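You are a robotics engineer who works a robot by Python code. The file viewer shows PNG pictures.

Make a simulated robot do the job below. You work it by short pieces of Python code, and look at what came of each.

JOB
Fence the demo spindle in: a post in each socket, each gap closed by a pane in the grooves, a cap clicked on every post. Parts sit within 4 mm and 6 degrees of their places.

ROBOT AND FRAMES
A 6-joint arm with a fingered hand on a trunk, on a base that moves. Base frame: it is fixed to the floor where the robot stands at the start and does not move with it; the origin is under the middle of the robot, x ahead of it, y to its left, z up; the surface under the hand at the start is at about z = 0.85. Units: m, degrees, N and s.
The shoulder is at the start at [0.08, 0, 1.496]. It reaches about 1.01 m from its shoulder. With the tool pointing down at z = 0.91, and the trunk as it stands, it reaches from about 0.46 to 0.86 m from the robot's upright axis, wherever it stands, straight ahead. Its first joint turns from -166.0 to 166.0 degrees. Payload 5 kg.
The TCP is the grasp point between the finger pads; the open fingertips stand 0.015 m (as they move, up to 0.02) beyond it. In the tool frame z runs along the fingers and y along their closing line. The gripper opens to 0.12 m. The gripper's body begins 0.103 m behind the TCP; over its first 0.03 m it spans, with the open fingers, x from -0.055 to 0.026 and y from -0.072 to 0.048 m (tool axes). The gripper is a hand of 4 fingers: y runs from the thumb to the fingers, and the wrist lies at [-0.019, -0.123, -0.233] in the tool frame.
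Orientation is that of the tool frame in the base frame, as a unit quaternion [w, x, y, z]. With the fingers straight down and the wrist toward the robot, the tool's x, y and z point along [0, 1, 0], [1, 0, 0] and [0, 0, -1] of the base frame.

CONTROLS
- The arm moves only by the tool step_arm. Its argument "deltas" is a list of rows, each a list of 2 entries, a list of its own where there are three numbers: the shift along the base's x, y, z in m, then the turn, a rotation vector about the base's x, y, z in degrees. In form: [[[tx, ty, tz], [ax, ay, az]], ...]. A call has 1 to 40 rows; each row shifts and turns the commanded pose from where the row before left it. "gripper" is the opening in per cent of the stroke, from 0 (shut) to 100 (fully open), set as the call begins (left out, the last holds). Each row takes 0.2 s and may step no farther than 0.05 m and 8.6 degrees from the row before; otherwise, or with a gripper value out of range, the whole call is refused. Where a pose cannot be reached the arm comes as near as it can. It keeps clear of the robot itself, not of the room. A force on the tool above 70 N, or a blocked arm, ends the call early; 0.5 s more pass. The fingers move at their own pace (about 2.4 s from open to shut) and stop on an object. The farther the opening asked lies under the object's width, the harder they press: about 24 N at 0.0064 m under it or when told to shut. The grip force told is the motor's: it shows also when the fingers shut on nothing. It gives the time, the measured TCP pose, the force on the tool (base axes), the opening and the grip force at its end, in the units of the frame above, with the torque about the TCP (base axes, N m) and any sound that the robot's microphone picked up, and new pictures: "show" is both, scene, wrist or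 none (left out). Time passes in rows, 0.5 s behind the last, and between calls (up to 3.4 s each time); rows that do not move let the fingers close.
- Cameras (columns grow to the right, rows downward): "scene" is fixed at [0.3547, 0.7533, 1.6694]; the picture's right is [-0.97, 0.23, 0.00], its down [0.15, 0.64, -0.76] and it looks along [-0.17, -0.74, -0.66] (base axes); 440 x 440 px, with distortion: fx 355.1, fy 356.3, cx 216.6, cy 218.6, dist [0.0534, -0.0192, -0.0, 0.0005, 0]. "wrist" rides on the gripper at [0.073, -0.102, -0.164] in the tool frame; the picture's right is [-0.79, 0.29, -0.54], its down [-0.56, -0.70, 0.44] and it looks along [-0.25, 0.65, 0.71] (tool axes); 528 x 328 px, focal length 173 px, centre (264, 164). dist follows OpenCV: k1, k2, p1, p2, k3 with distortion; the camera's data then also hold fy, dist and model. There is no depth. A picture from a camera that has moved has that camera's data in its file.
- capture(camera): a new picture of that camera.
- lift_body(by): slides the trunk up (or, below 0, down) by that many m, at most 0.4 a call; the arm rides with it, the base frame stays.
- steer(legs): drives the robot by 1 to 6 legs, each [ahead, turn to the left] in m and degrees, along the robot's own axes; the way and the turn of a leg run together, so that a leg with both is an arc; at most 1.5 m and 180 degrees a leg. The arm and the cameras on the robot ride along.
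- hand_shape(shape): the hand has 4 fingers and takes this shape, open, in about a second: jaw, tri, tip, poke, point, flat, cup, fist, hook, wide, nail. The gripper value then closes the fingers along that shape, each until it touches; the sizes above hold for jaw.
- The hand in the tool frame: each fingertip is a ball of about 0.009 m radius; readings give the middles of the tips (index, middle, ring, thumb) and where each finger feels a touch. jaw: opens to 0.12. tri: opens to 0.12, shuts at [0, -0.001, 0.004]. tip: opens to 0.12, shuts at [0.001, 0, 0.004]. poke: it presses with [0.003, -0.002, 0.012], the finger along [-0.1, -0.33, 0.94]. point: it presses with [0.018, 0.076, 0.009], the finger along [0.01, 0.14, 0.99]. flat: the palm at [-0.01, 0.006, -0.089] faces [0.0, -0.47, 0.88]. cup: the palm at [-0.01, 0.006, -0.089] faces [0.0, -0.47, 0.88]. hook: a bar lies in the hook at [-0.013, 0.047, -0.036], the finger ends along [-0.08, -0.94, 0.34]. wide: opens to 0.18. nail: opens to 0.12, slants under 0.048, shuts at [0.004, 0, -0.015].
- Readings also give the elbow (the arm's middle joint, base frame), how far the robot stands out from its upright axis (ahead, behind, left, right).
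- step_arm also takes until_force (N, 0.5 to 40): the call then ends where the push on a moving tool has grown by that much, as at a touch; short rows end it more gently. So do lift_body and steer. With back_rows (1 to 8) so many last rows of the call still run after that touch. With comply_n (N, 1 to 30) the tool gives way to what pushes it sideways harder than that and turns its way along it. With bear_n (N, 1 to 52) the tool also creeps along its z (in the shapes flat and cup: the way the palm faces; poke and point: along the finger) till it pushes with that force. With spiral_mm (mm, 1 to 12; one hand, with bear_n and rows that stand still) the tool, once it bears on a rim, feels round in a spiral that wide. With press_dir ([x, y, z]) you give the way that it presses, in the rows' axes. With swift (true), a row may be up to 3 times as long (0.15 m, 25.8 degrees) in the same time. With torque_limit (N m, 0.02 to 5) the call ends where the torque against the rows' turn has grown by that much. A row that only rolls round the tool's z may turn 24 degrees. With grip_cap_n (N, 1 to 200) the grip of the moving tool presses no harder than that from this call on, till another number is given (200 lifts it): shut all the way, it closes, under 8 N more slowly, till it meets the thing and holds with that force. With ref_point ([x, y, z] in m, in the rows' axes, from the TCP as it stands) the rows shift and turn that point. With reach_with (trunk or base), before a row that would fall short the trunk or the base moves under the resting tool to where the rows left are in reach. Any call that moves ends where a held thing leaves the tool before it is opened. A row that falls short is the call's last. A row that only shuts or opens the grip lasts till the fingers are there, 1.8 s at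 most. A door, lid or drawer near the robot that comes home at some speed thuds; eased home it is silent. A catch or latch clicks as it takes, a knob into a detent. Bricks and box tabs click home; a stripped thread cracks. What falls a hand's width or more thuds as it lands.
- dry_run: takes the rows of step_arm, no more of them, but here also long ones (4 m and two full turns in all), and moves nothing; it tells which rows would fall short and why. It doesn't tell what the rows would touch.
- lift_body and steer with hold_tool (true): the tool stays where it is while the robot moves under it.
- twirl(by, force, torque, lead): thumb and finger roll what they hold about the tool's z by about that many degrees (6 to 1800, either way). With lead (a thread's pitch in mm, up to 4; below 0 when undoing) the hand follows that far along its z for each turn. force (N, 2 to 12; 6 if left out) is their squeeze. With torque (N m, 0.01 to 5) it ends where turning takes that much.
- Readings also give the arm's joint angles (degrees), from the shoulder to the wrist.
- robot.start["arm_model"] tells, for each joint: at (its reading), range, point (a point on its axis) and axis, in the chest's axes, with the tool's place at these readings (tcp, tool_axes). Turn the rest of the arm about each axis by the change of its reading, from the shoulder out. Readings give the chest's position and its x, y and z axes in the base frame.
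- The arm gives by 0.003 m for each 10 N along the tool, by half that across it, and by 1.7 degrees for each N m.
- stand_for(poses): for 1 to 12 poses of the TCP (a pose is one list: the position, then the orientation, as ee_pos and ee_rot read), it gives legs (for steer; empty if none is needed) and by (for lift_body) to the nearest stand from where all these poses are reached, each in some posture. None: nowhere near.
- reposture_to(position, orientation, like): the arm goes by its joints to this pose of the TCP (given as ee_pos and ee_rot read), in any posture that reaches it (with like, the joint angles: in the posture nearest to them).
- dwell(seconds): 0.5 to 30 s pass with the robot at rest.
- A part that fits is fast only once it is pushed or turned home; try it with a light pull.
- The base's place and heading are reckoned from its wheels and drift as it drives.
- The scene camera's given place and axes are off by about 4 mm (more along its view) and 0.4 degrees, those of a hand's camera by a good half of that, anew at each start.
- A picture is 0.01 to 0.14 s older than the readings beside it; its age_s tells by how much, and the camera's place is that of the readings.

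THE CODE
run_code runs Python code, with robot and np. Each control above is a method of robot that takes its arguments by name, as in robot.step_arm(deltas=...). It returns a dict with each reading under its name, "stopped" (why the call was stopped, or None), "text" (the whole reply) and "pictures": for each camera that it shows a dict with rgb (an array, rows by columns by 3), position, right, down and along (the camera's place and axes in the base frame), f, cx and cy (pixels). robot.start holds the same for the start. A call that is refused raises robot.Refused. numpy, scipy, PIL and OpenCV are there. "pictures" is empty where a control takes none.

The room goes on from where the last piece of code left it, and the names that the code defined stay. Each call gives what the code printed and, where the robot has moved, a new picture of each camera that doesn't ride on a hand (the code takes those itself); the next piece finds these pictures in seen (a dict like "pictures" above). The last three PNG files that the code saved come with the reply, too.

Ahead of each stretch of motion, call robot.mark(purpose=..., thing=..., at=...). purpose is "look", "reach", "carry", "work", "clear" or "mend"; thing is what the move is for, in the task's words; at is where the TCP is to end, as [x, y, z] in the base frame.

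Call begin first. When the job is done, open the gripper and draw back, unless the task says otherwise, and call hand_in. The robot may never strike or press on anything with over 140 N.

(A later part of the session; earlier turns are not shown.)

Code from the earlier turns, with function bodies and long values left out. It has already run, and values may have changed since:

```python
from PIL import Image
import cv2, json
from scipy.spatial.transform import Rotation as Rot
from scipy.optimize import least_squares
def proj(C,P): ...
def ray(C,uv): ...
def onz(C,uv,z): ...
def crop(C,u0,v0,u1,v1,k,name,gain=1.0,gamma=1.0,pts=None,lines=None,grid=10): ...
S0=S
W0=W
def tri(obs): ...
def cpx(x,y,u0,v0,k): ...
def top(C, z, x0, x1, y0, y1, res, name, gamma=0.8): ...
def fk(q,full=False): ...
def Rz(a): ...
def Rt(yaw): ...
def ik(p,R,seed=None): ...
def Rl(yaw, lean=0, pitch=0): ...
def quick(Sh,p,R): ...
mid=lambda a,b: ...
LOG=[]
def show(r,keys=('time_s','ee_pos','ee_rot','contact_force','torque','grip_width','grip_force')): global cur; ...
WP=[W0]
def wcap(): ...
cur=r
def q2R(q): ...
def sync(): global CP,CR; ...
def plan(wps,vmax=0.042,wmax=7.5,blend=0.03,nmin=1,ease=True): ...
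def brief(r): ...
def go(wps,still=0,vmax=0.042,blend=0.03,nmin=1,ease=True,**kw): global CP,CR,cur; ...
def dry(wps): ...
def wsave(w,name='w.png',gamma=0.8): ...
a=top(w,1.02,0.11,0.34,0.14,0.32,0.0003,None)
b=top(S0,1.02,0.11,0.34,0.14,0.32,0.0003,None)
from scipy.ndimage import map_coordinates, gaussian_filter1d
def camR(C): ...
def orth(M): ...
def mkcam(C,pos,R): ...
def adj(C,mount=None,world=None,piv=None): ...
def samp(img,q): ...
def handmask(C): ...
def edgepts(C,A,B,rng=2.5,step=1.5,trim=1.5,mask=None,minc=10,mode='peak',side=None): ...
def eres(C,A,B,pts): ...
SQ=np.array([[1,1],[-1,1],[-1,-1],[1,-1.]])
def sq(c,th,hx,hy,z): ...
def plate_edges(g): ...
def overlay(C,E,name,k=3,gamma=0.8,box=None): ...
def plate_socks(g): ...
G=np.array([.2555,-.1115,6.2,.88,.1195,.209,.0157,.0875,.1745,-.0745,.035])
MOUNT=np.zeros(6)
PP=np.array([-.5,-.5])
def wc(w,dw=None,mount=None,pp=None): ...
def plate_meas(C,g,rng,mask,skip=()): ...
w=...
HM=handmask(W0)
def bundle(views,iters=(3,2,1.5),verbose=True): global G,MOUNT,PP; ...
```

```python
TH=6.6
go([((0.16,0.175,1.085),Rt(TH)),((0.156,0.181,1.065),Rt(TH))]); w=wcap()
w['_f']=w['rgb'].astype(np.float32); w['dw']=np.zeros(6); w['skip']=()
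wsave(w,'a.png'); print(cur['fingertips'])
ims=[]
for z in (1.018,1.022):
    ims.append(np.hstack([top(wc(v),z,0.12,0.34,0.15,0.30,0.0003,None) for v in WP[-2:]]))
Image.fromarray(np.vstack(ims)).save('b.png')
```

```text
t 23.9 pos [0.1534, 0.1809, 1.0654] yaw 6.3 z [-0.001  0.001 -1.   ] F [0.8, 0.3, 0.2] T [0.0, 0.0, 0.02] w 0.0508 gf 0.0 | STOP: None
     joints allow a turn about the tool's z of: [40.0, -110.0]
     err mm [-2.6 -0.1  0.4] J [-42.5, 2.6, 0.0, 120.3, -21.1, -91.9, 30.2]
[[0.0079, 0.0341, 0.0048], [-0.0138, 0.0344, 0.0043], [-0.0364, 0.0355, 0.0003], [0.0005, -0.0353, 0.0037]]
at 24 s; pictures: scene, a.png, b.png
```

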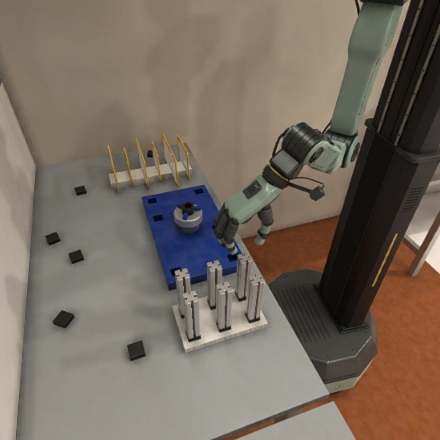

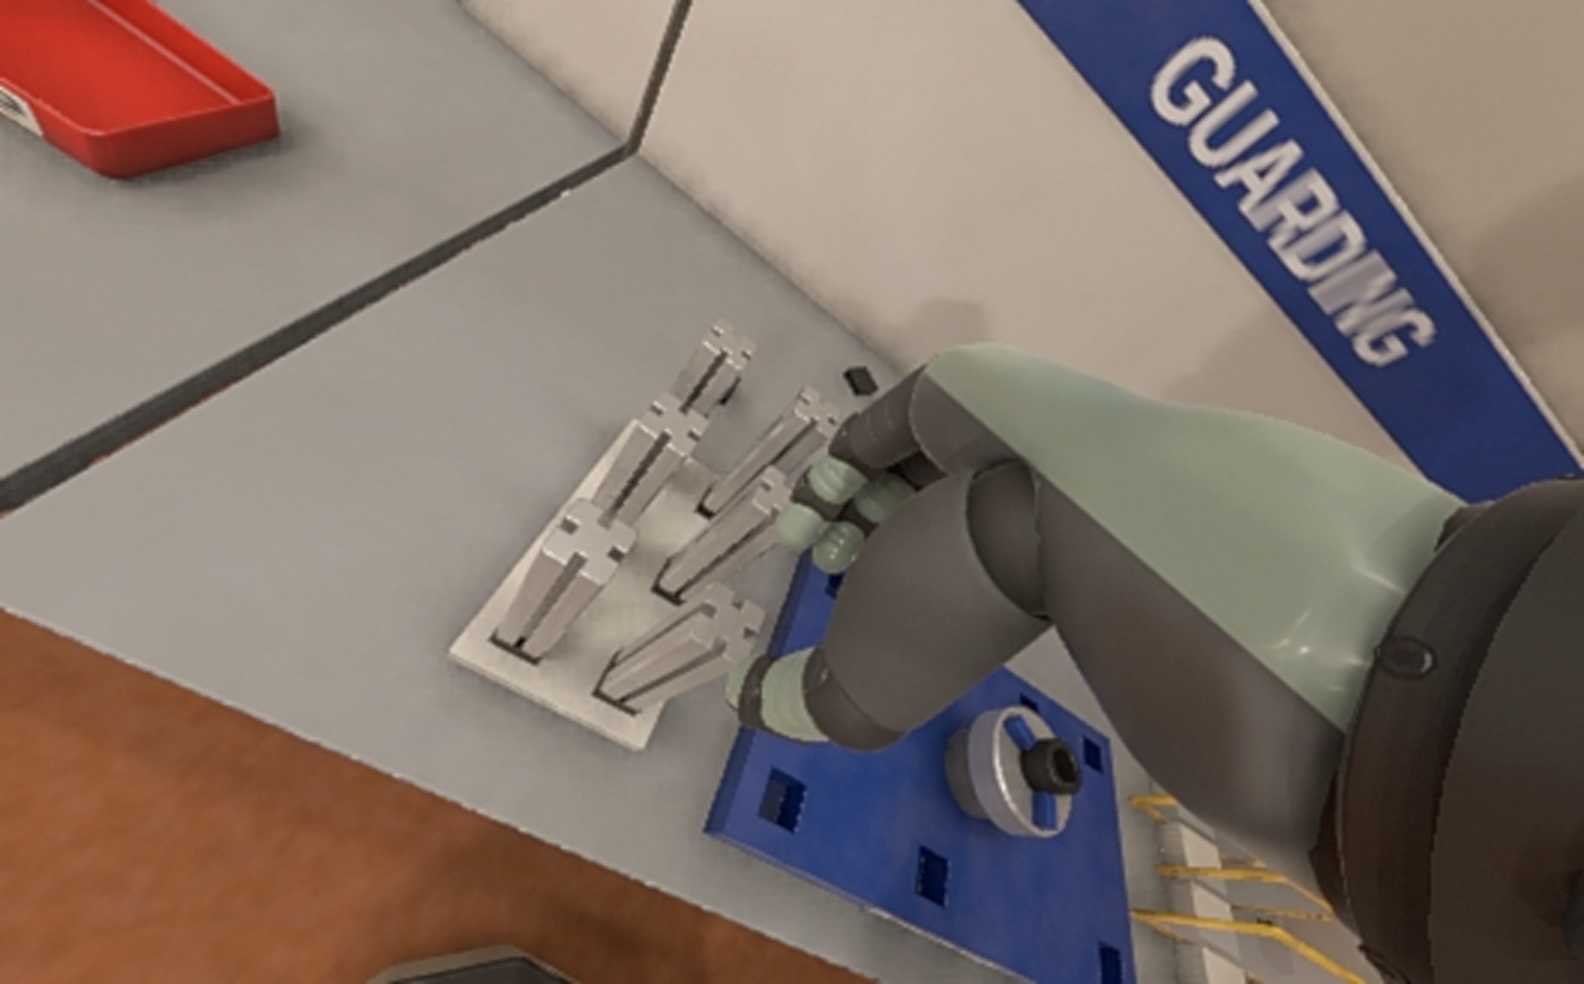

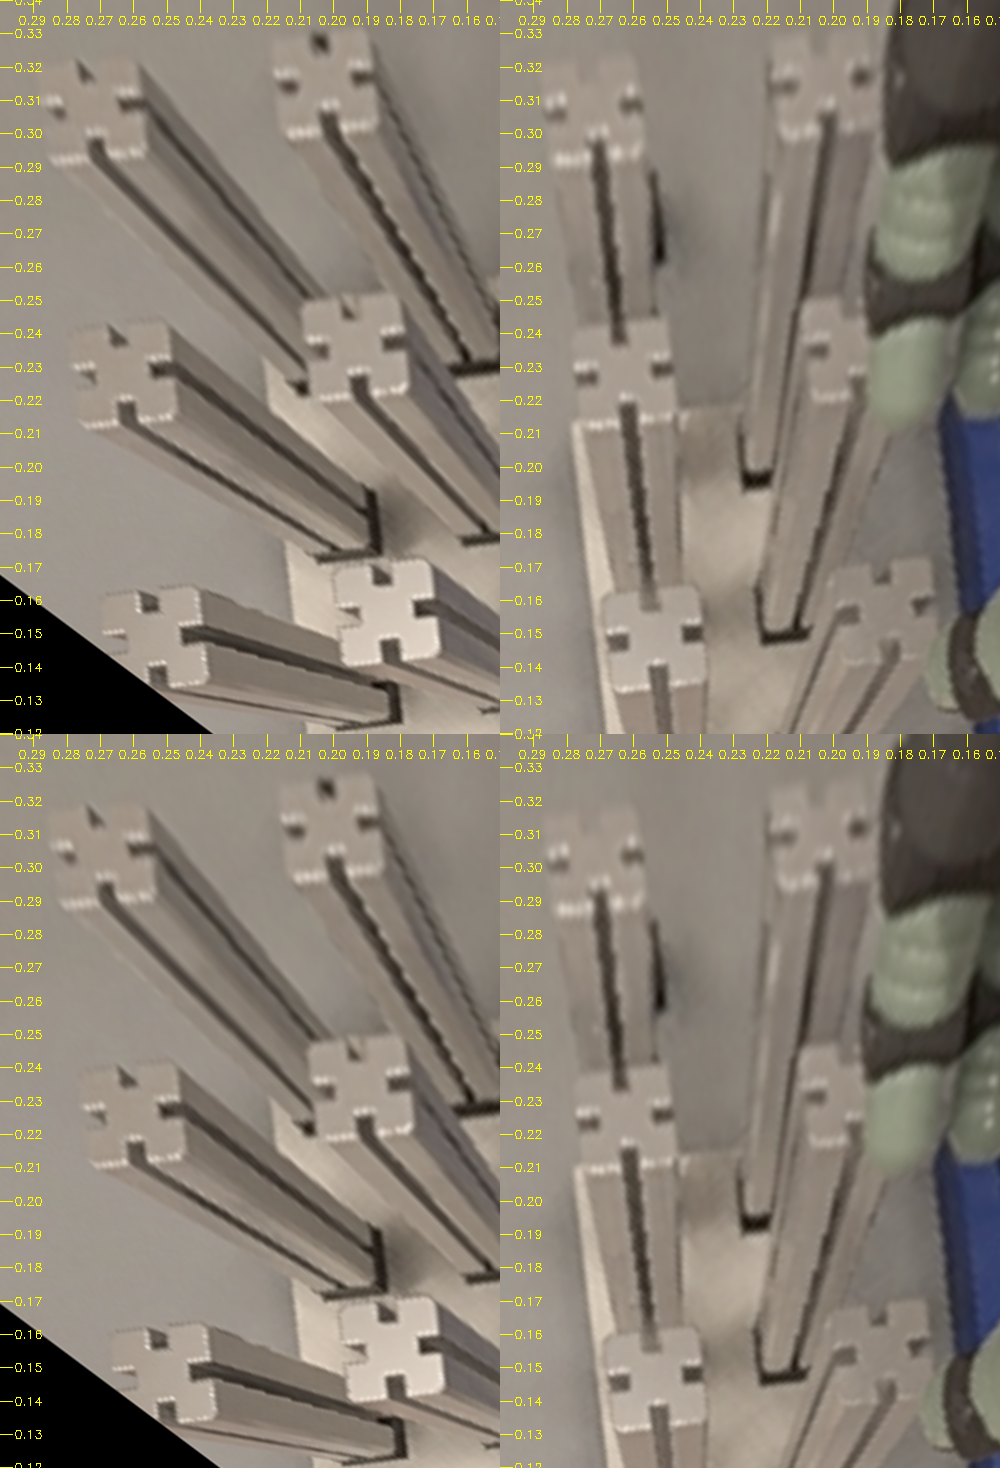

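```python
NOM=np.array([.12,.21,.0156,.0875,.175,-.075,.035])
_src=bundle
def bundle(views,iters=(3,2,1.5),verbose=True):
    global G,MOUNT,PP
    for rng in iters:
        Ms=[plate_meas(wc(w,w['dw']),G,rng,w.get('mask',HM),w['skip']) for w in views]
        def f(x,split=False):
            g=np.r_[x[:4],NOM];m=np.r_[MOUNT[:3],x[4:7]];pp=x[7:9];E=plate_edges(g);res=[];pri=[]
            for i,(w,M) in enumerate(zip(views,Ms)):
                dw=x[9+6*i:15+6*i];C=wc(w,dw,m,pp)
                res.append(np.concatenate([eres(C,E[j][0],E[j][1],pts) for j,pts in M]))
                pri.append(dw/(np.array([.02,.02,.0005,.001,.001,.02]) if w.get('old') else np.array([.0004]*3+[.001]*3)))
            if split: return res
            r=np.concatenate(res)/0.35; r=np.sign(r)*np.sqrt(2*np.log1p(r*r/2))*0.6
            return np.concatenate([r,*pri,m[3:]/.004,(pp+.25)/.4])
        x0=np.r_[G[:4],MOUNT[3:],PP,np.concatenate([w['dw'] for w in views])]
        sc=np.r_[[1e-3]*2,.1,1e-3,[1e-3]*3,.3,.3,[1e-3]*6*len(views)]
        r=least_squares(f,x0,x_scale=sc,max_nfev=20); x=r.x
        G,MOUNT,PP=np.r_[x[:4],NOM],np.r_[MOUNT[:3],x[4:7]],x[7:9].copy()
        for i,w in enumerate(views): w['dw']=x[9+6*i:15+6*i].copy()
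    if verbose:
        sd=np.sqrt(np.diag(np.linalg.inv(r.jac.T@r.jac)))
        print('G',G[:4],'sd',sd[:4]);print('mount',MOUNT,sd[4:7],'pp',PP)
        for w,rr in zip(views,f(x,True)): print((w['dw'][:3]*1000).round(1),np.degrees(w['dw'][3:]).round(2),len(rr),np.median(np.abs(rr)).round(2))
        print(plate_socks(G))
MOUNT[:3]=0
bundle(WP,iters=(2,1.5))
def handeye():
    global HEp,HER
    ps=[];Rs=[]
    for w in WP:
        p,q=w['ee']; R=q2R(q); ps.append(R.T@(w['position']-p)); Rs.append(R.T@orth(camR(w)))
    HEp=np.mean(ps,0); HER=orth(np.mean(Rs,0)); return np.std(ps,0)
print(handeye(),HEp)
def toolpose(w,fine=False):
    C=adj(w,None,w['dw']) if fine else w
    R=orth(camR(C))@HER.T; return C['position']-R@HEp,R
def toolcam(w): return wc(mkcam(w,HEp.copy(),HER))
for w in WP[2:]:
    p,R=toolpose(w); print(p,np.degrees(np.arctan2(R[1,1],R[0,1])).round(2),R[:,2])
def ball(C,c,r):
    d=np.array(c)-C['position']; d/=np.linalg.norm(d); a=np.cross(d,[1,0,0]); a/=np.linalg.norm(a); b=np.cross(d,a)
    t=np.linspace(0,2*np.pi,30); return np.array(c)+r*(np.cos(t)[:,None]*a+np.sin(t)[:,None]*b)
C=toolcam(WP[3]); tips=np.array([[0.0079, 0.0341, 0.0048], [-0.0138, 0.0344, 0.0043], [-0.0364, 0.0355, 0.0003], [0.0005, -0.0353, 0.0037]])
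C=toolcam(WP[4])
crop(C,225,150,305,255,11,'a.png',gamma=0.8,lines=[ball(C,t,.009) for t in tips]);
```

```text
G [ 0.2566 -0.111   6.625   0.8801] sd [0.0008 0.0006 0.091  0.0005]
mount [ 0.      0.      0.      0.0025 -0.002  -0.0014] [0.0021 0.0013 0.0012] pp [-0.3925 -0.4451]
[8.7 7.5 0.5] [ 0.01 -0.    0.04] 169 0.22
[ 7.2  4.6 -0.2] [-0.01  0.    0.27] 171 0.13
[ 0.1 -0.  -0. ] [-0.01 -0.01  0.03] 166 0.14
[-0.5  0.1 -0.2] [0.01 0.07 0.  ] 335 0.13
[ 0.5 -0.1  0. ] [-0.   -0.07 -0.02] 133 0.12
[-0.1  0.  -0. ] [ 0.01  0.01 -0.  ] 99 0.17
{'A': array([ 0.3637, -0.2747]), 'B': array([ 0.3522, -0.1754]), 'C': array([0.3234, 0.0729]), 'D': array([0.1495, 0.0527]), 'E': array([ 0.1657, -0.0863]), 'F': array([ 0.1899, -0.2949])}
[0.0009 0.0009 0.0008] [ 0.0734 -0.1006 -0.1637]
[ 0.3592 -0.3293  1.192 ] 0.59 [ 0.001   0.0004 -1.    ]
[ 0.2841 -0.148   1.1489] 2.46 [ 0.0058 -0.0061 -1.    ]
[0.2121 0.0196 1.1098] 5.61 [ 0.0015 -0.0016 -1.    ]
[0.1534 0.1804 1.0639] 6.41 [-0.0022 -0.0001 -1.    ]
at 24 s; pictures: a.png
```

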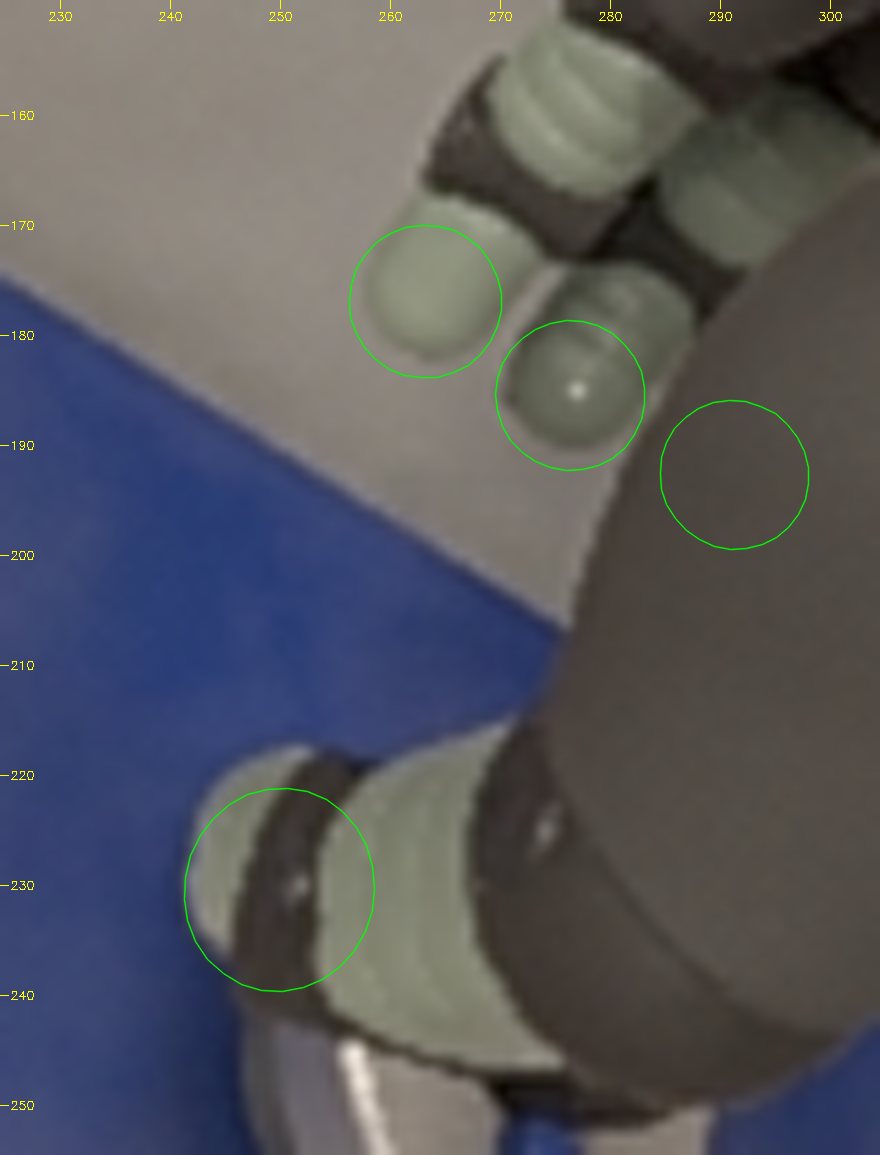

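```python
HEp=np.array([.073,-.1018,-.164])
C=toolcam(WP[4])
a=crop(C,235,150,295,245,8,None,gamma=0.8,lines=[ball(C,t,.0083) for t in tips])
C=toolcam(WP[2]); t0=np.array(robot.start['fingertips'])
b=crop(C,255,135,315,230,8,None,gamma=0.8,lines=[ball(C,t,.0083) for t in t0])
Image.fromarray(np.hstack([a,b])).save('a.png')
GW,GD,HP=0.0027,0.0065,0.015
def post_outline():
    o=[]
    for k in range(4):
        R=Rz(90*k)[:2,:2]
        o+=[R@np.array(p) for p in [(HP,-HP+.002),(HP,-GW),(HP-GD,-GW),(HP-GD,GW),(HP,GW),(HP,HP-.002)]]
    return np.array(o)
def post_lines(p,R,L=0.168,foot=0.029):
    o=post_outline(); T=lambda a:np.array(p)+np.array(a)@R.T
    Ls=[T(np.c_[np.vstack([o,o[:1]]),np.zeros(len(o)+1)])]
    s=np.vstack([SQ,SQ[:1]])*HP
    Ls+= [T(np.c_[s,np.full(5,-L)]),T(np.c_[s,np.full(5,-L+foot)])]
    return Ls
# photometric fit of the post tops: groove notches are dark, top is light
PO={'a':[.3165,.2030,7],'b':[.2365,.1935,6],'c':[.157,.1843,6],'d':[.3083,.2715,6],'e':[.229,.2625,6],'f':[.1493,.2532,6]}
ZP=1.018
def postview(w,names,P=PO,z=None,h=0.025,res=0.0002):
    z=z or ZP; ims=[]
    for n in names:
        x,y,t=P[n][:3]; im=top(w,z,x-h,x+h,y-h,y+h,res,None,gamma=1.0)[:int(2*h/res),:int(2*h/res)].copy()
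        o=post_outline()@Rz(t)[:2,:2].T; q=np.c_[(h-o[:,1])/res,(h-o[:,0])/res]
        cv2.polylines(im,[np.round(q*16).astype(np.int32)],True,(0,255,0),1,cv2.LINE_AA,4); ims.append(im)
    return np.hstack(ims)
Image.fromarray(np.vstack([postview(wc(v,v['dw']),'abcdef') for v in WP[3:]])).save('b.png')
```

```text
at 24 s; pictures: a.png, b.png
```

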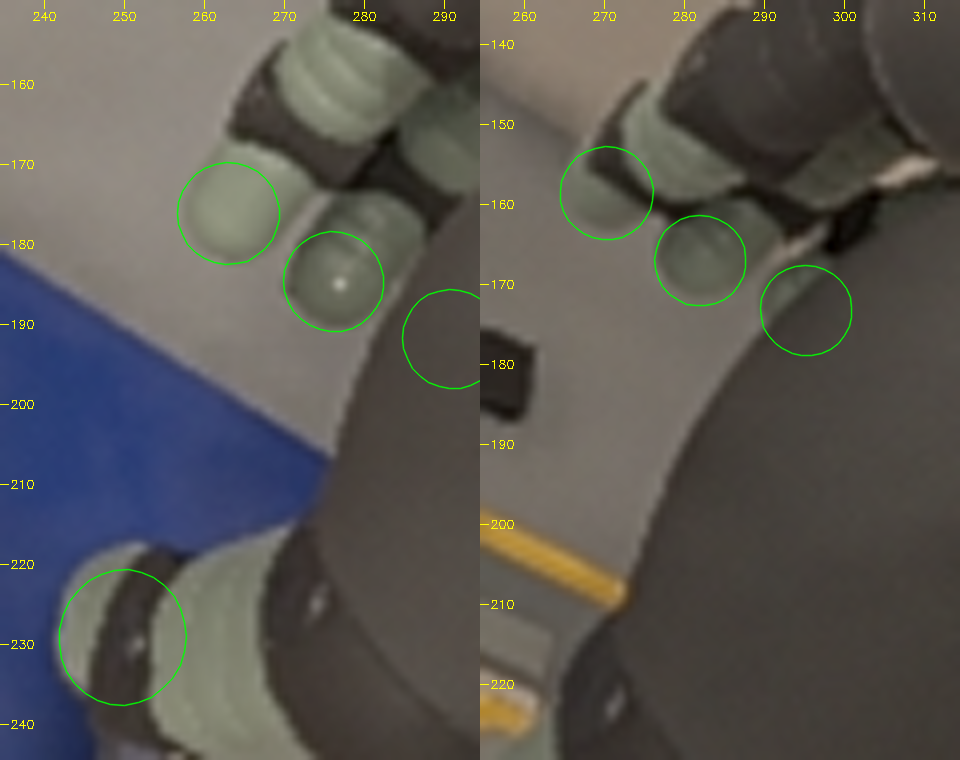

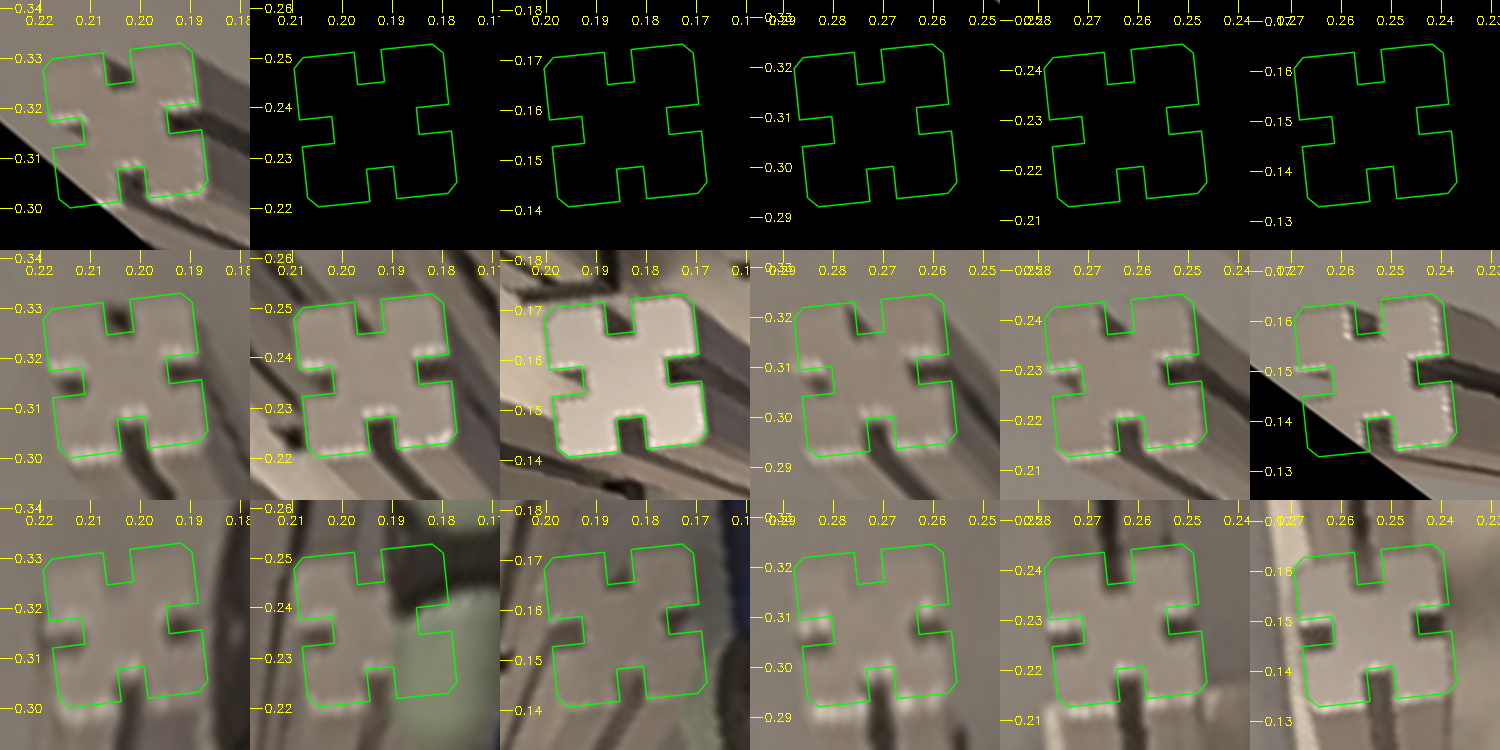

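```python
PO={'a':[.3158,.2028,6.6],'b':[.2362,.1935,6.6],'c':[.157,.1843,6.6],'d':[.3078,.272,6.6],'e':[.2284,.2628,6.6],'f':[.149,.2536,6.6]}
U=Rz(TH)[:,0];V=Rz(TH)[:,1];Z=np.array([0,0,1.])
OFF=np.array([-.0012,-.0003,-.0005])
def wcap():
    w=robot.capture(camera='wrist')['pictures']['wrist']; w['ee']=(np.array(cur['ee_pos']),np.array(cur['ee_rot'])); w['cmd']=(CP.copy(),CR.copy())
    w['_f']=w['rgb'].astype(np.float32); w['dw']=np.zeros(6); w['skip']=(); w['tips']=np.array(cur['fingertips']); WP.append(w)
    p,R=toolpose(w); print('   cam tool',p,'yaw %.2f'%np.degrees(np.arctan2(R[1,1],R[0,1])),R[:,2],'-cmd mm',((p-CP)*1000).round(1))
    return w
def grip(pct,n=1,**kw):
    global cur
    r=robot.step_arm(deltas=[[[0,0,0],[0,0,0]]]*n,gripper=pct,**kw); cur=r; LOG.append(r); brief(r); print('     tips',r['fingertips']); return r
gp=np.r_[PO['c'][:2],1.0]+0.003*V
go([(gp+0.025*Z-OFF,Rt(TH)),(gp-OFF,Rt(TH))],vmax=0.025)
w1=wcap()
grip(17)
w2=wcap()
Rp=Rz(TH)
a=crop(wc(w1),180,150,310,260,6,None,gamma=0.9,lines=post_lines(np.r_[PO['c'][:2],ZP],Rp))
b=crop(wc(w2),180,150,310,260,6,None,gamma=0.9,lines=post_lines(np.r_[PO['c'][:2],ZP],Rp))
Image.fromarray(np.hstack([a,b])).save('a.png')
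```

```text
t 25.1 pos [0.1552, 0.1876, 1.0008] yaw 6.3 z [-0.001  0.001 -1.   ] F [-0.3, -0.2, 0.7] T [0.04, -0.02, -0.02] w 0.0508 gf 0.1 | STOP: None
     joints allow a turn about the tool's z of: [60.0, -130.0]
     err mm [-2.7  0.   0.3] J [-43.0, 0.0, 0.0, 111.8, -21.5, -81.6, 34.7]
   cam tool [0.1553 0.1876 1.0003] yaw 6.42 [-0.0029  0.0016 -1.    ] -cmd mm [-2.5  0.  -0.2]
t 26.6 pos [0.1554, 0.188, 1.0009] yaw 6.3 z [-0.     0.003 -1.   ] F [-0.3, -0.5, -0.4] T [0.01, -0.08, 0.04] w 0.0234 gf 17.7 | STOP: None
     mean force: [-0.24, 0.08, 0.18]
     touch: [[0.0062, 0.0152, 0.005], [-0.0153, 0.015, 0.0043], -, [-0.0002, -0.0154, 0.0032]]
     joints allow a turn about the tool's z of: [60.0, -130.0]
     tips [[0.0067, 0.0213, 0.0049], [-0.015, 0.0206, 0.0054], [-0.0349, 0.0153, 0.0001], [0.0004, -0.0217, 0.0035]]
   cam tool [0.1555 0.1881 1.0004] yaw 6.43 [-0.0013  0.0025 -1.    ] -cmd mm [-2.3  0.5 -0.1]
at 27 s; pictures: scene, a.png
```

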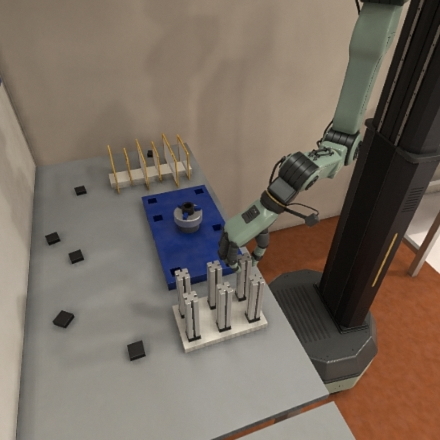

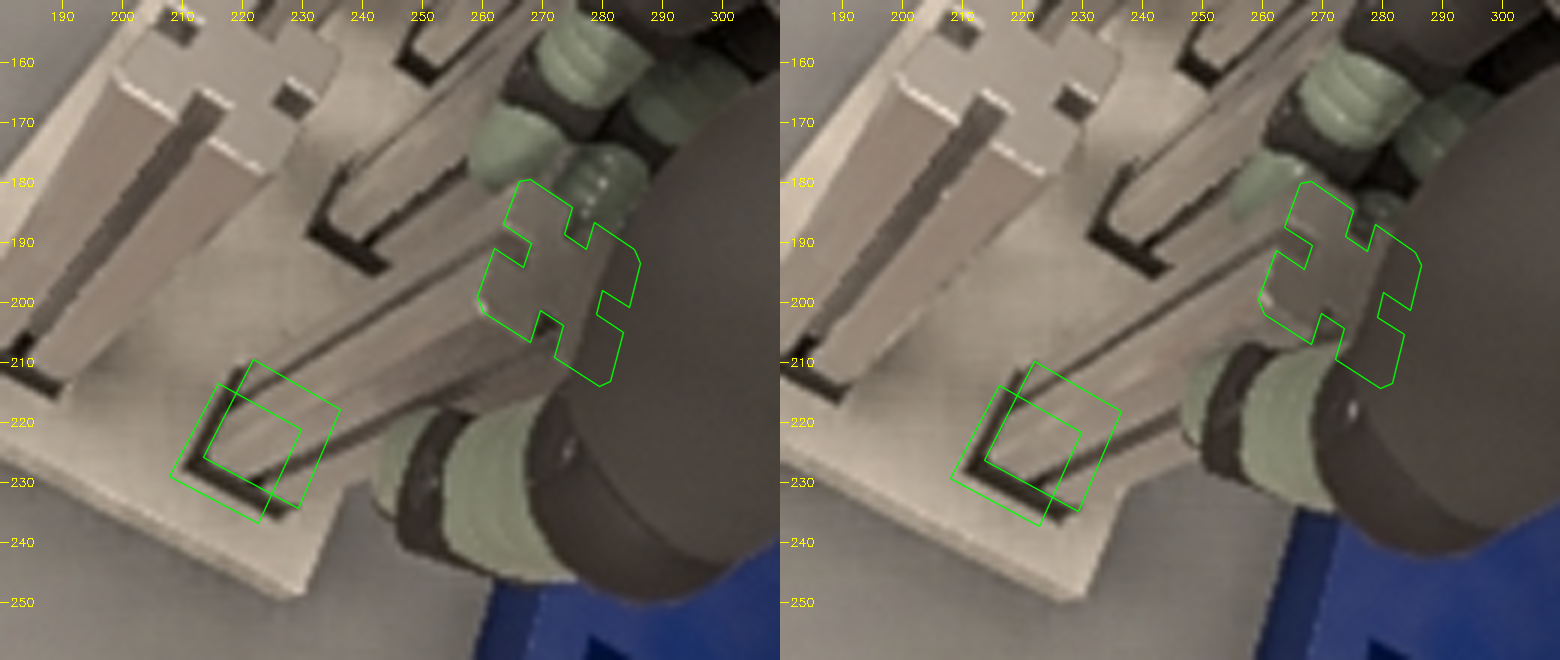

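```python
robot.mark(purpose='carry',thing='first post to the near right socket',at=[0.19,-0.292,1.0])
go([(CP+0.052*Z,None)],vmax=0.015,gripper=10)
w=wcap(); print(cur['fingertips'])
pg,Rg=toolpose(w2)
PH=Rg.T@(np.r_[PO['c'][:2],ZP]-pg); RH=Rg.T@Rz(TH); print(PH)
a=crop(toolcam(w),190,165,300,255,8,None,gamma=0.9,lines=post_lines(PH,RH))
b=crop(toolcam(w),190,165,300,255,8,None,gamma=0.9)
Image.fromarray(np.hstack([a,b])).save('a.png')
s=robot.capture(camera='scene')['pictures']['scene']; crop(s,200,200,280,320,9,'b.png');
```

```text
t 27.9 pos [0.156, 0.188, 1.053] yaw 6.3 z [-0.001  0.001 -1.   ] F [-1.0, 0.0, -1.7] T [0.01, 0.0, -0.01] w 0.0232 gf 24.0 | STOP: None
     touch: [[0.0067, 0.015, 0.0039], [-0.014, 0.0149, 0.0047], -, [-0.0004, -0.0143, 0.0026]]
     joints allow a turn about the tool's z of: [50.0, -110.0]
     err mm [-1.9  0.4  0.5] J [-43.0, 2.6, 0.0, 118.1, -21.3, -89.8, 31.5]
   cam tool [0.1574 0.1884 1.0544] yaw 6.37 [ 0.0002  0.002  -1.    ] -cmd mm [-0.4  0.8  1.9]
[[0.0067, 0.0213, 0.0049], [-0.015, 0.0206, 0.0054], [-0.0349, 0.0153, 0.0001], [0.0009, -0.022, 0.0025]]
[-0.0039  0.001  -0.0176]
at 28 s; pictures: scene, a.png, b.png
```

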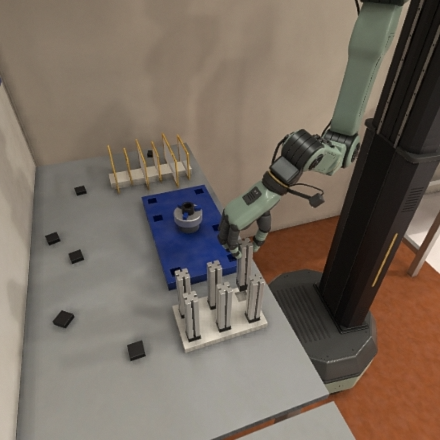

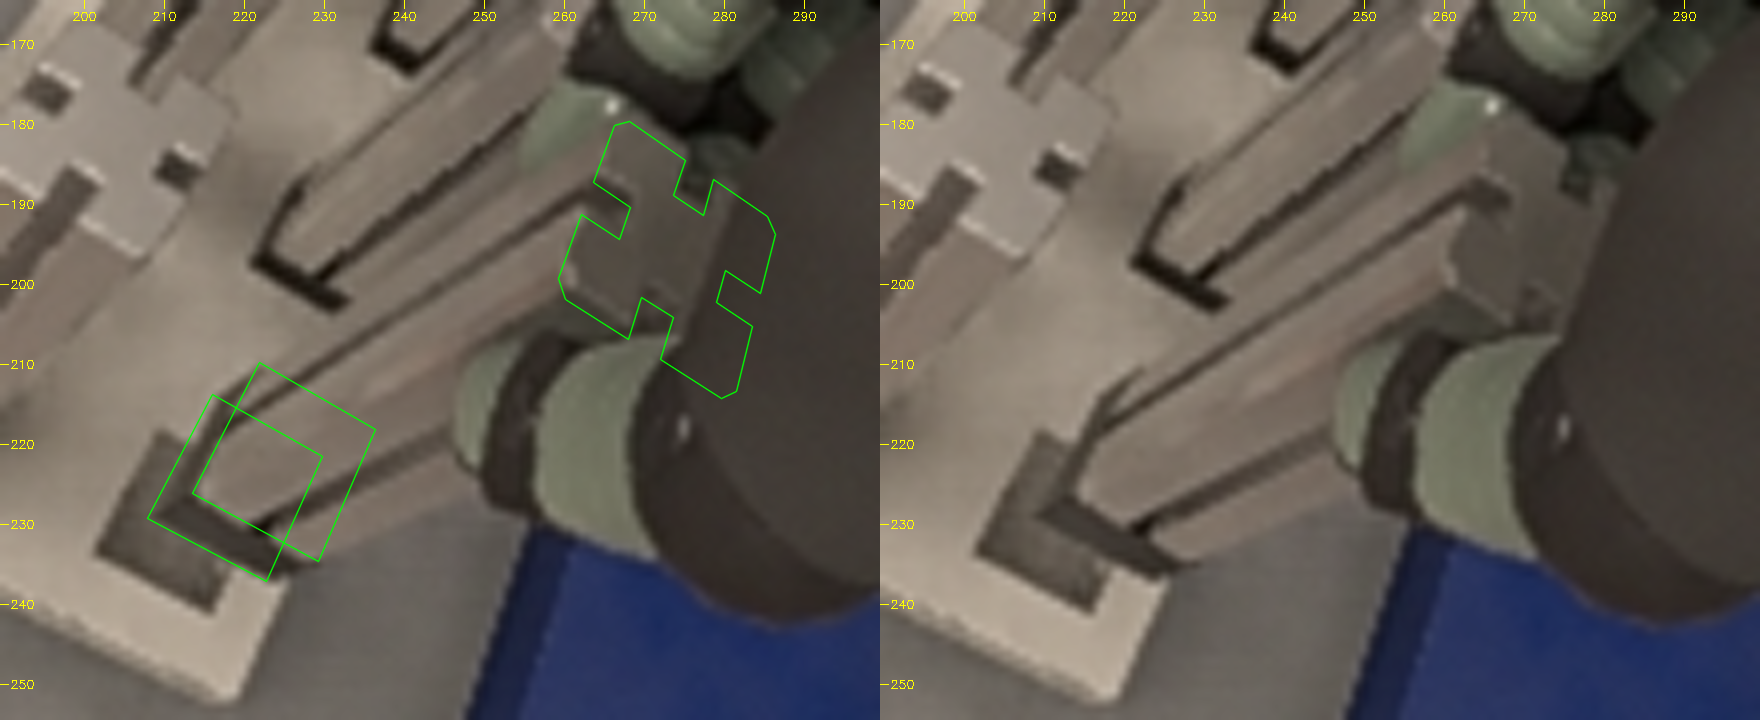

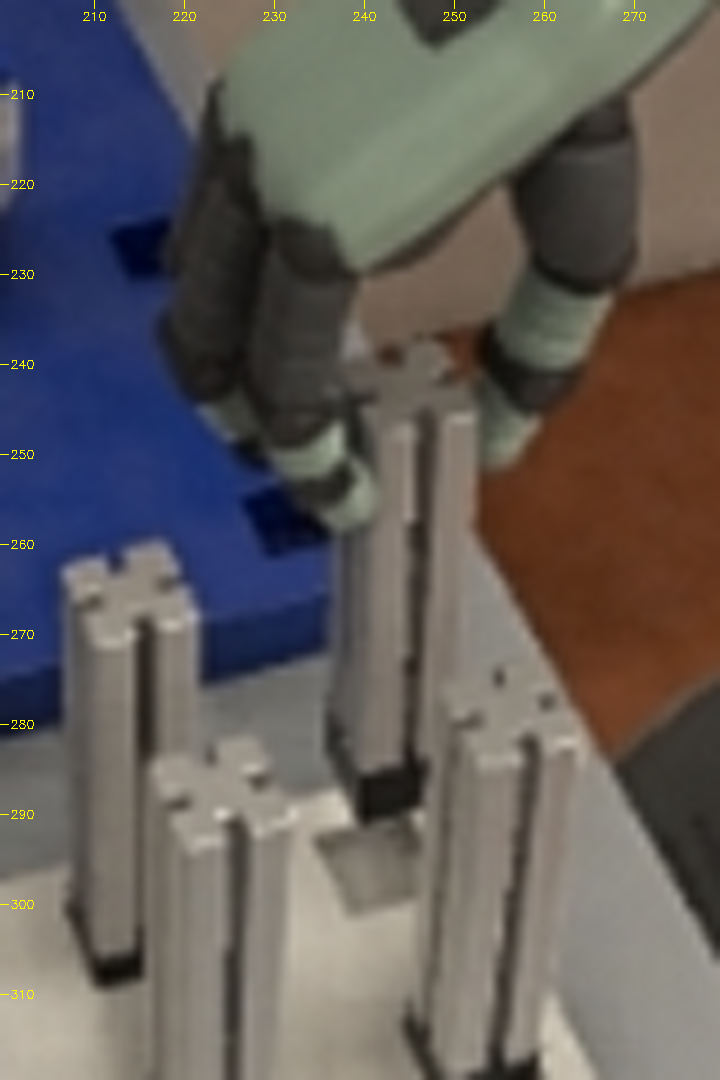

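```python
def rob(r,s=0.35):
    r=r/s; return np.sign(r)*np.sqrt(2*np.log1p(r*r/2))
def post_edges(p,R,cam,L=None,FT=None,parts='btgo'):
    """edges of a post (top centre p, axes R) that a camera at cam sees, in the post's frame"""
    L=L or LP; FT=FT or FOOT; c=R.T@(cam-p); E=[]
    for k in range(4):
        Q=Rz(90*k); cl=Q.T@c
        vis=cl[0]>HP+0.012
        if vis:
            if 'b' in parts: E.append((Q@[HP,-HP,-L],Q@[HP,HP,-L],'b%d'%k))
            if 't' in parts:
                E.append((Q@[HP,-HP+.002,-L+FT],Q@[HP,-GW,-L+FT],'t%d'%k)); E.append((Q@[HP,GW,-L+FT],Q@[HP,HP-.002,-L+FT],'t%d'%k))
            if 'g' in parts:
                s=np.sign(cl[1]); E.append((Q@[HP,s*GW,-L+FT+.005],Q@[HP,s*GW,-.003],'g%d'%k))
            if 'f' in parts:
                for s in(-1,1):
                    if s*cl[1]<HP: E.append((Q@[HP,s*HP,-L],Q@[HP,s*HP,-L+FT],'f%d'%k))
    return E
LP,FOOT=0.168,0.026
S0['_f']=S0['rgb'].astype(np.float32)
SW=np.array([.008,.007,0,0,0,0.005]); SPIV=np.array([.25,-.1,.88])
def sc(s,sw=None):
    C=adj(s,None,SW if sw is None else sw,SPIV); C['cx']=s['cx'];C['cy']=s['cy']; return C
smask=np.zeros((440,440),np.uint8); smask[250:,168:]=1
for rng in (3,2,1.5):
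    M=plate_meas(sc(S0),G,rng,smask); E=plate_edges(G)
    PM=[]
    for n in 'abcdef':
        p=np.r_[PO[n][:2],ZP]; R=Rz(TH)
        for A,B,nm in post_edges(p,R,S0['position'],parts='g'):
            A=p+R@A;B=p+R@B
    # post tops, picked by hand from the enlarged picture
    tp={'a':(203,352),'d':(272,565),'b':(490,278),'e':(590,478),'c':(768,208),'f':(872,397)}
    def f(x):
        C=sc(S0,x); r=np.concatenate([eres(C,E[j][0],E[j][1],pts) for j,pts in M])
        r2=np.concatenate([proj(C,np.r_[PO[n][:2],ZP])[0]-cpx(*t,160,235,9) for n,t in tp.items()])
        return np.r_[rob(r)*.6,r2/.25,(x-[.008,.007,0,0,0,.005])/[.01,.01,.01,.01,.01,.01]]
    r=least_squares(f,SW,x_scale=1e-3); SW=r.x
print(SW,np.median(np.abs(r.fun[:-18]))/.6*.35,r.fun[-18:-6]*.25)
Ls=[np.array([e[0],e[1]]) for e in plate_edges(G)]
for n in 'abcdef': Ls+=post_lines(np.r_[PO[n][:2],ZP],Rz(TH),LP,FOOT)
crop(sc(S0),135,180,275,350,7,'a.png',lines=Ls,gamma=0.8);
pt,Rt_=toolpose(w); 
crop(sc(s),220,225,270,305,14,'b.png',lines=post_lines(pt+Rt_@PH,Rt_@RH,LP,FOOT),gamma=0.8);
```

```text
[ 0.0076 -0.0011 -0.0051 -0.0012  0.0058  0.0091] 0.13055922694574312 [-0.045   0.2629  0.4237 -0.2371  0.3362  0.0771 -0.9003 -0.0495  0.0634 -0.0648  0.1134  0.0026]
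at 28 s; pictures: a.png, b.png
```

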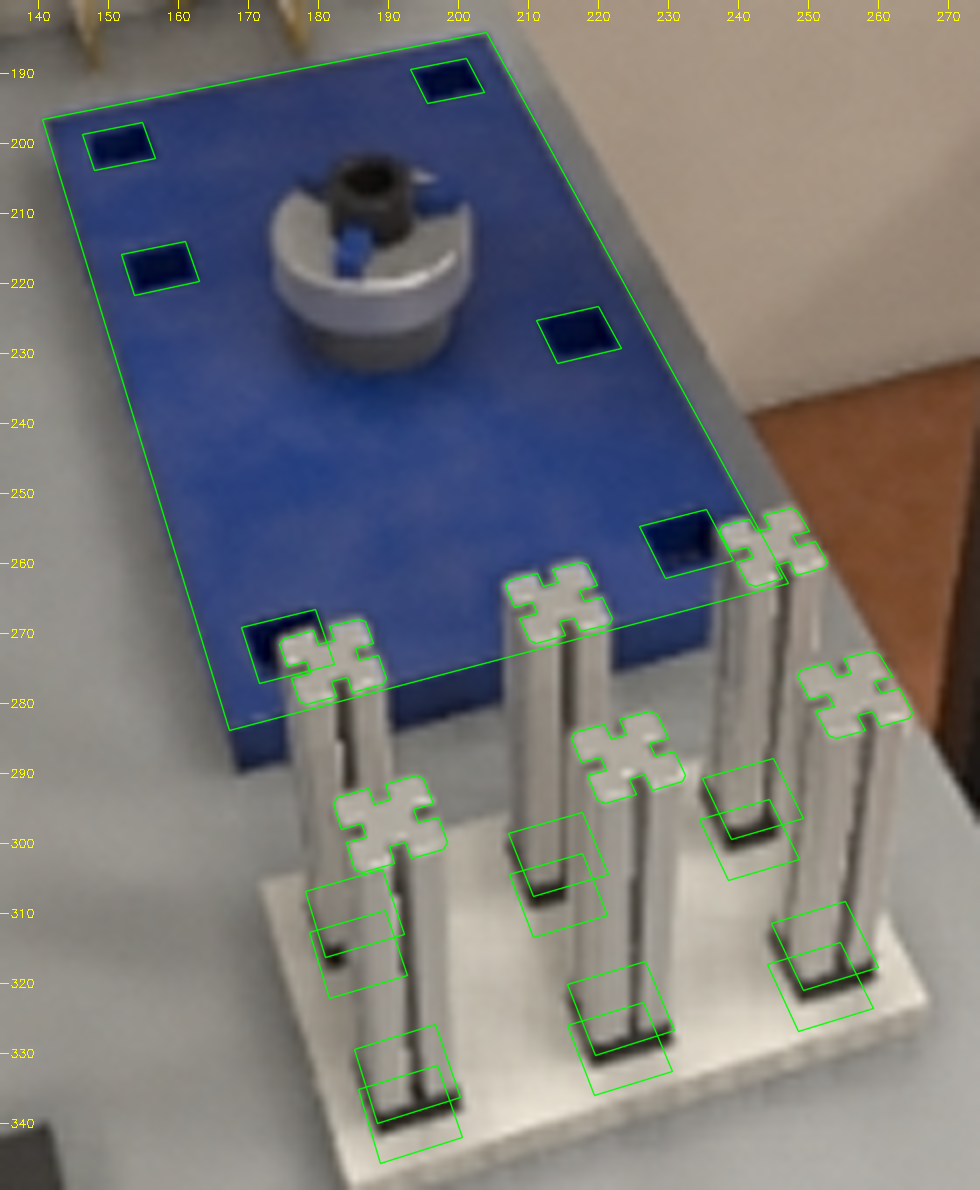

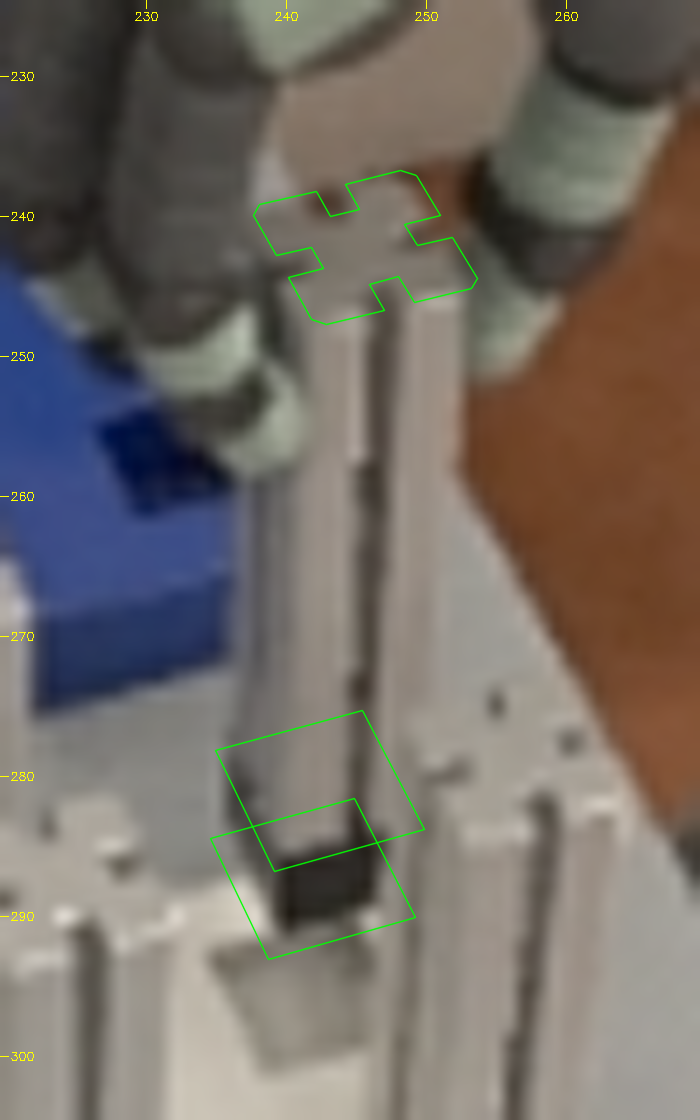

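```python
SK=plate_socks(G)
tp_=np.r_[SK['F'],1.034]+0.0039*V-0.001*U
go([(tp_+0.02*Z+0.03*V-OFF,Rt(TH)),(tp_-OFF,Rt(TH))],blend=0.025)
w=wcap(); s=robot.capture(camera='scene')['pictures']['scene']; s['_f']=s['rgb'].astype(np.float32)
def postmask(C,p,R,L=0.17,grow=3):
    m=np.zeros(C['rgb'].shape[:2],np.uint8)
    P=np.vstack([np.c_[SQ*HP,np.full(4,z)] for z in(0,-L)])@R.T+p
    cv2.fillConvexPoly(m,cv2.convexHull(np.round(proj(C,P)).astype(np.int32)),1)
    return cv2.dilate(m,np.ones((2*grow+1,2*grow+1),np.uint8))
def locate(w,mask=None,iters=(3,2,1.5),verbose=True):
    mask=HM if mask is None else mask; w['mask']=mask; E=plate_edges(G)
    for rng in iters:
        M=plate_meas(wc(w,w['dw']),G,rng,mask,w['skip'])
        def f(x):
            C=wc(w,x); return np.r_[rob(np.concatenate([eres(C,E[j][0],E[j][1],pts) for j,pts in M]))*.6,x/np.array([.001]*3+[.002]*3)]
        r=least_squares(f,w['dw'],x_scale=1e-3); w['dw']=r.x
    if verbose:
        p,R=toolpose(w,True)
        print('   located: dw mm',(r.x[:3]*1000).round(1),np.degrees(r.x[3:]).round(2),'n',len(r.fun)-6,'med %.2f'%(np.median(np.abs(r.fun[:-6]))/.6*.35),'tool',p,'-cmd',((p-w['cmd'][0])*1000).round(1),R[:,2],'yaw %.2f'%np.degrees(np.arctan2(R[1,1],R[0,1])))
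pt,Rt_=toolpose(w)
locate(w,HM|postmask(wc(w),pt+Rt_@PH,Rt_@RH))
pt,Rt_=toolpose(w,True)
LP,FOOT=0.162,0.024
Ls=post_lines(pt+Rt_@PH,Rt_@RH,LP,FOOT)+[np.array([e[0],e[1]]) for e in plate_edges(G)]
a=crop(wc(w,w['dw']),190,165,300,255,8,None,gamma=0.8,lines=Ls)
b=crop(wc(w,w['dw']),190,165,300,255,8,None,gamma=0.8)
Image.fromarray(np.hstack([a,b])).save('a.png')
a=crop(sc(s),175,130,220,200,14,None,lines=Ls,gamma=0.8);b=crop(sc(s),175,130,220,200,14,None,gamma=0.8)
Image.fromarray(np.hstack([a,b])).save('b.png'); wsave(w,'c.png')
```

```text
t 30.9 pos [0.1874, -0.2919, 1.0337] yaw 6.5 z [-0.     0.003 -1.   ] F [0.1, 0.1, -1.0] T [0.04, 0.01, -0.02] w 0.0231 gf 23.8 | STOP: None
     touch: [[0.0071, 0.015, 0.0051], [-0.0138, 0.0146, 0.0044], -, [0.0003, -0.0154, 0.003]]
     joints allow a turn about the tool's z of: [110.0, -50.0]
     err mm [-2.3 -1.  -0.8] J [37.5, 2.1, 0.0, 115.3, 24.5, -88.7, -37.6]
   cam tool [ 0.1879 -0.2899  1.0333] yaw 6.66 [ 0.0018  0.0006 -1.    ] -cmd mm [-1.8  1.  -1.2]
   located: dw mm [ 0.8 -0.7  0.1] [ 0.08 -0.09 -0.09] n 213 med 0.13 tool [ 0.1889 -0.2906  1.0335] -cmd [-0.8  0.3 -1. ] [ 0.0033  0.002  -1.    ] yaw 6.56
at 31 s; pictures: scene, a.png, b.png, c.png
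```

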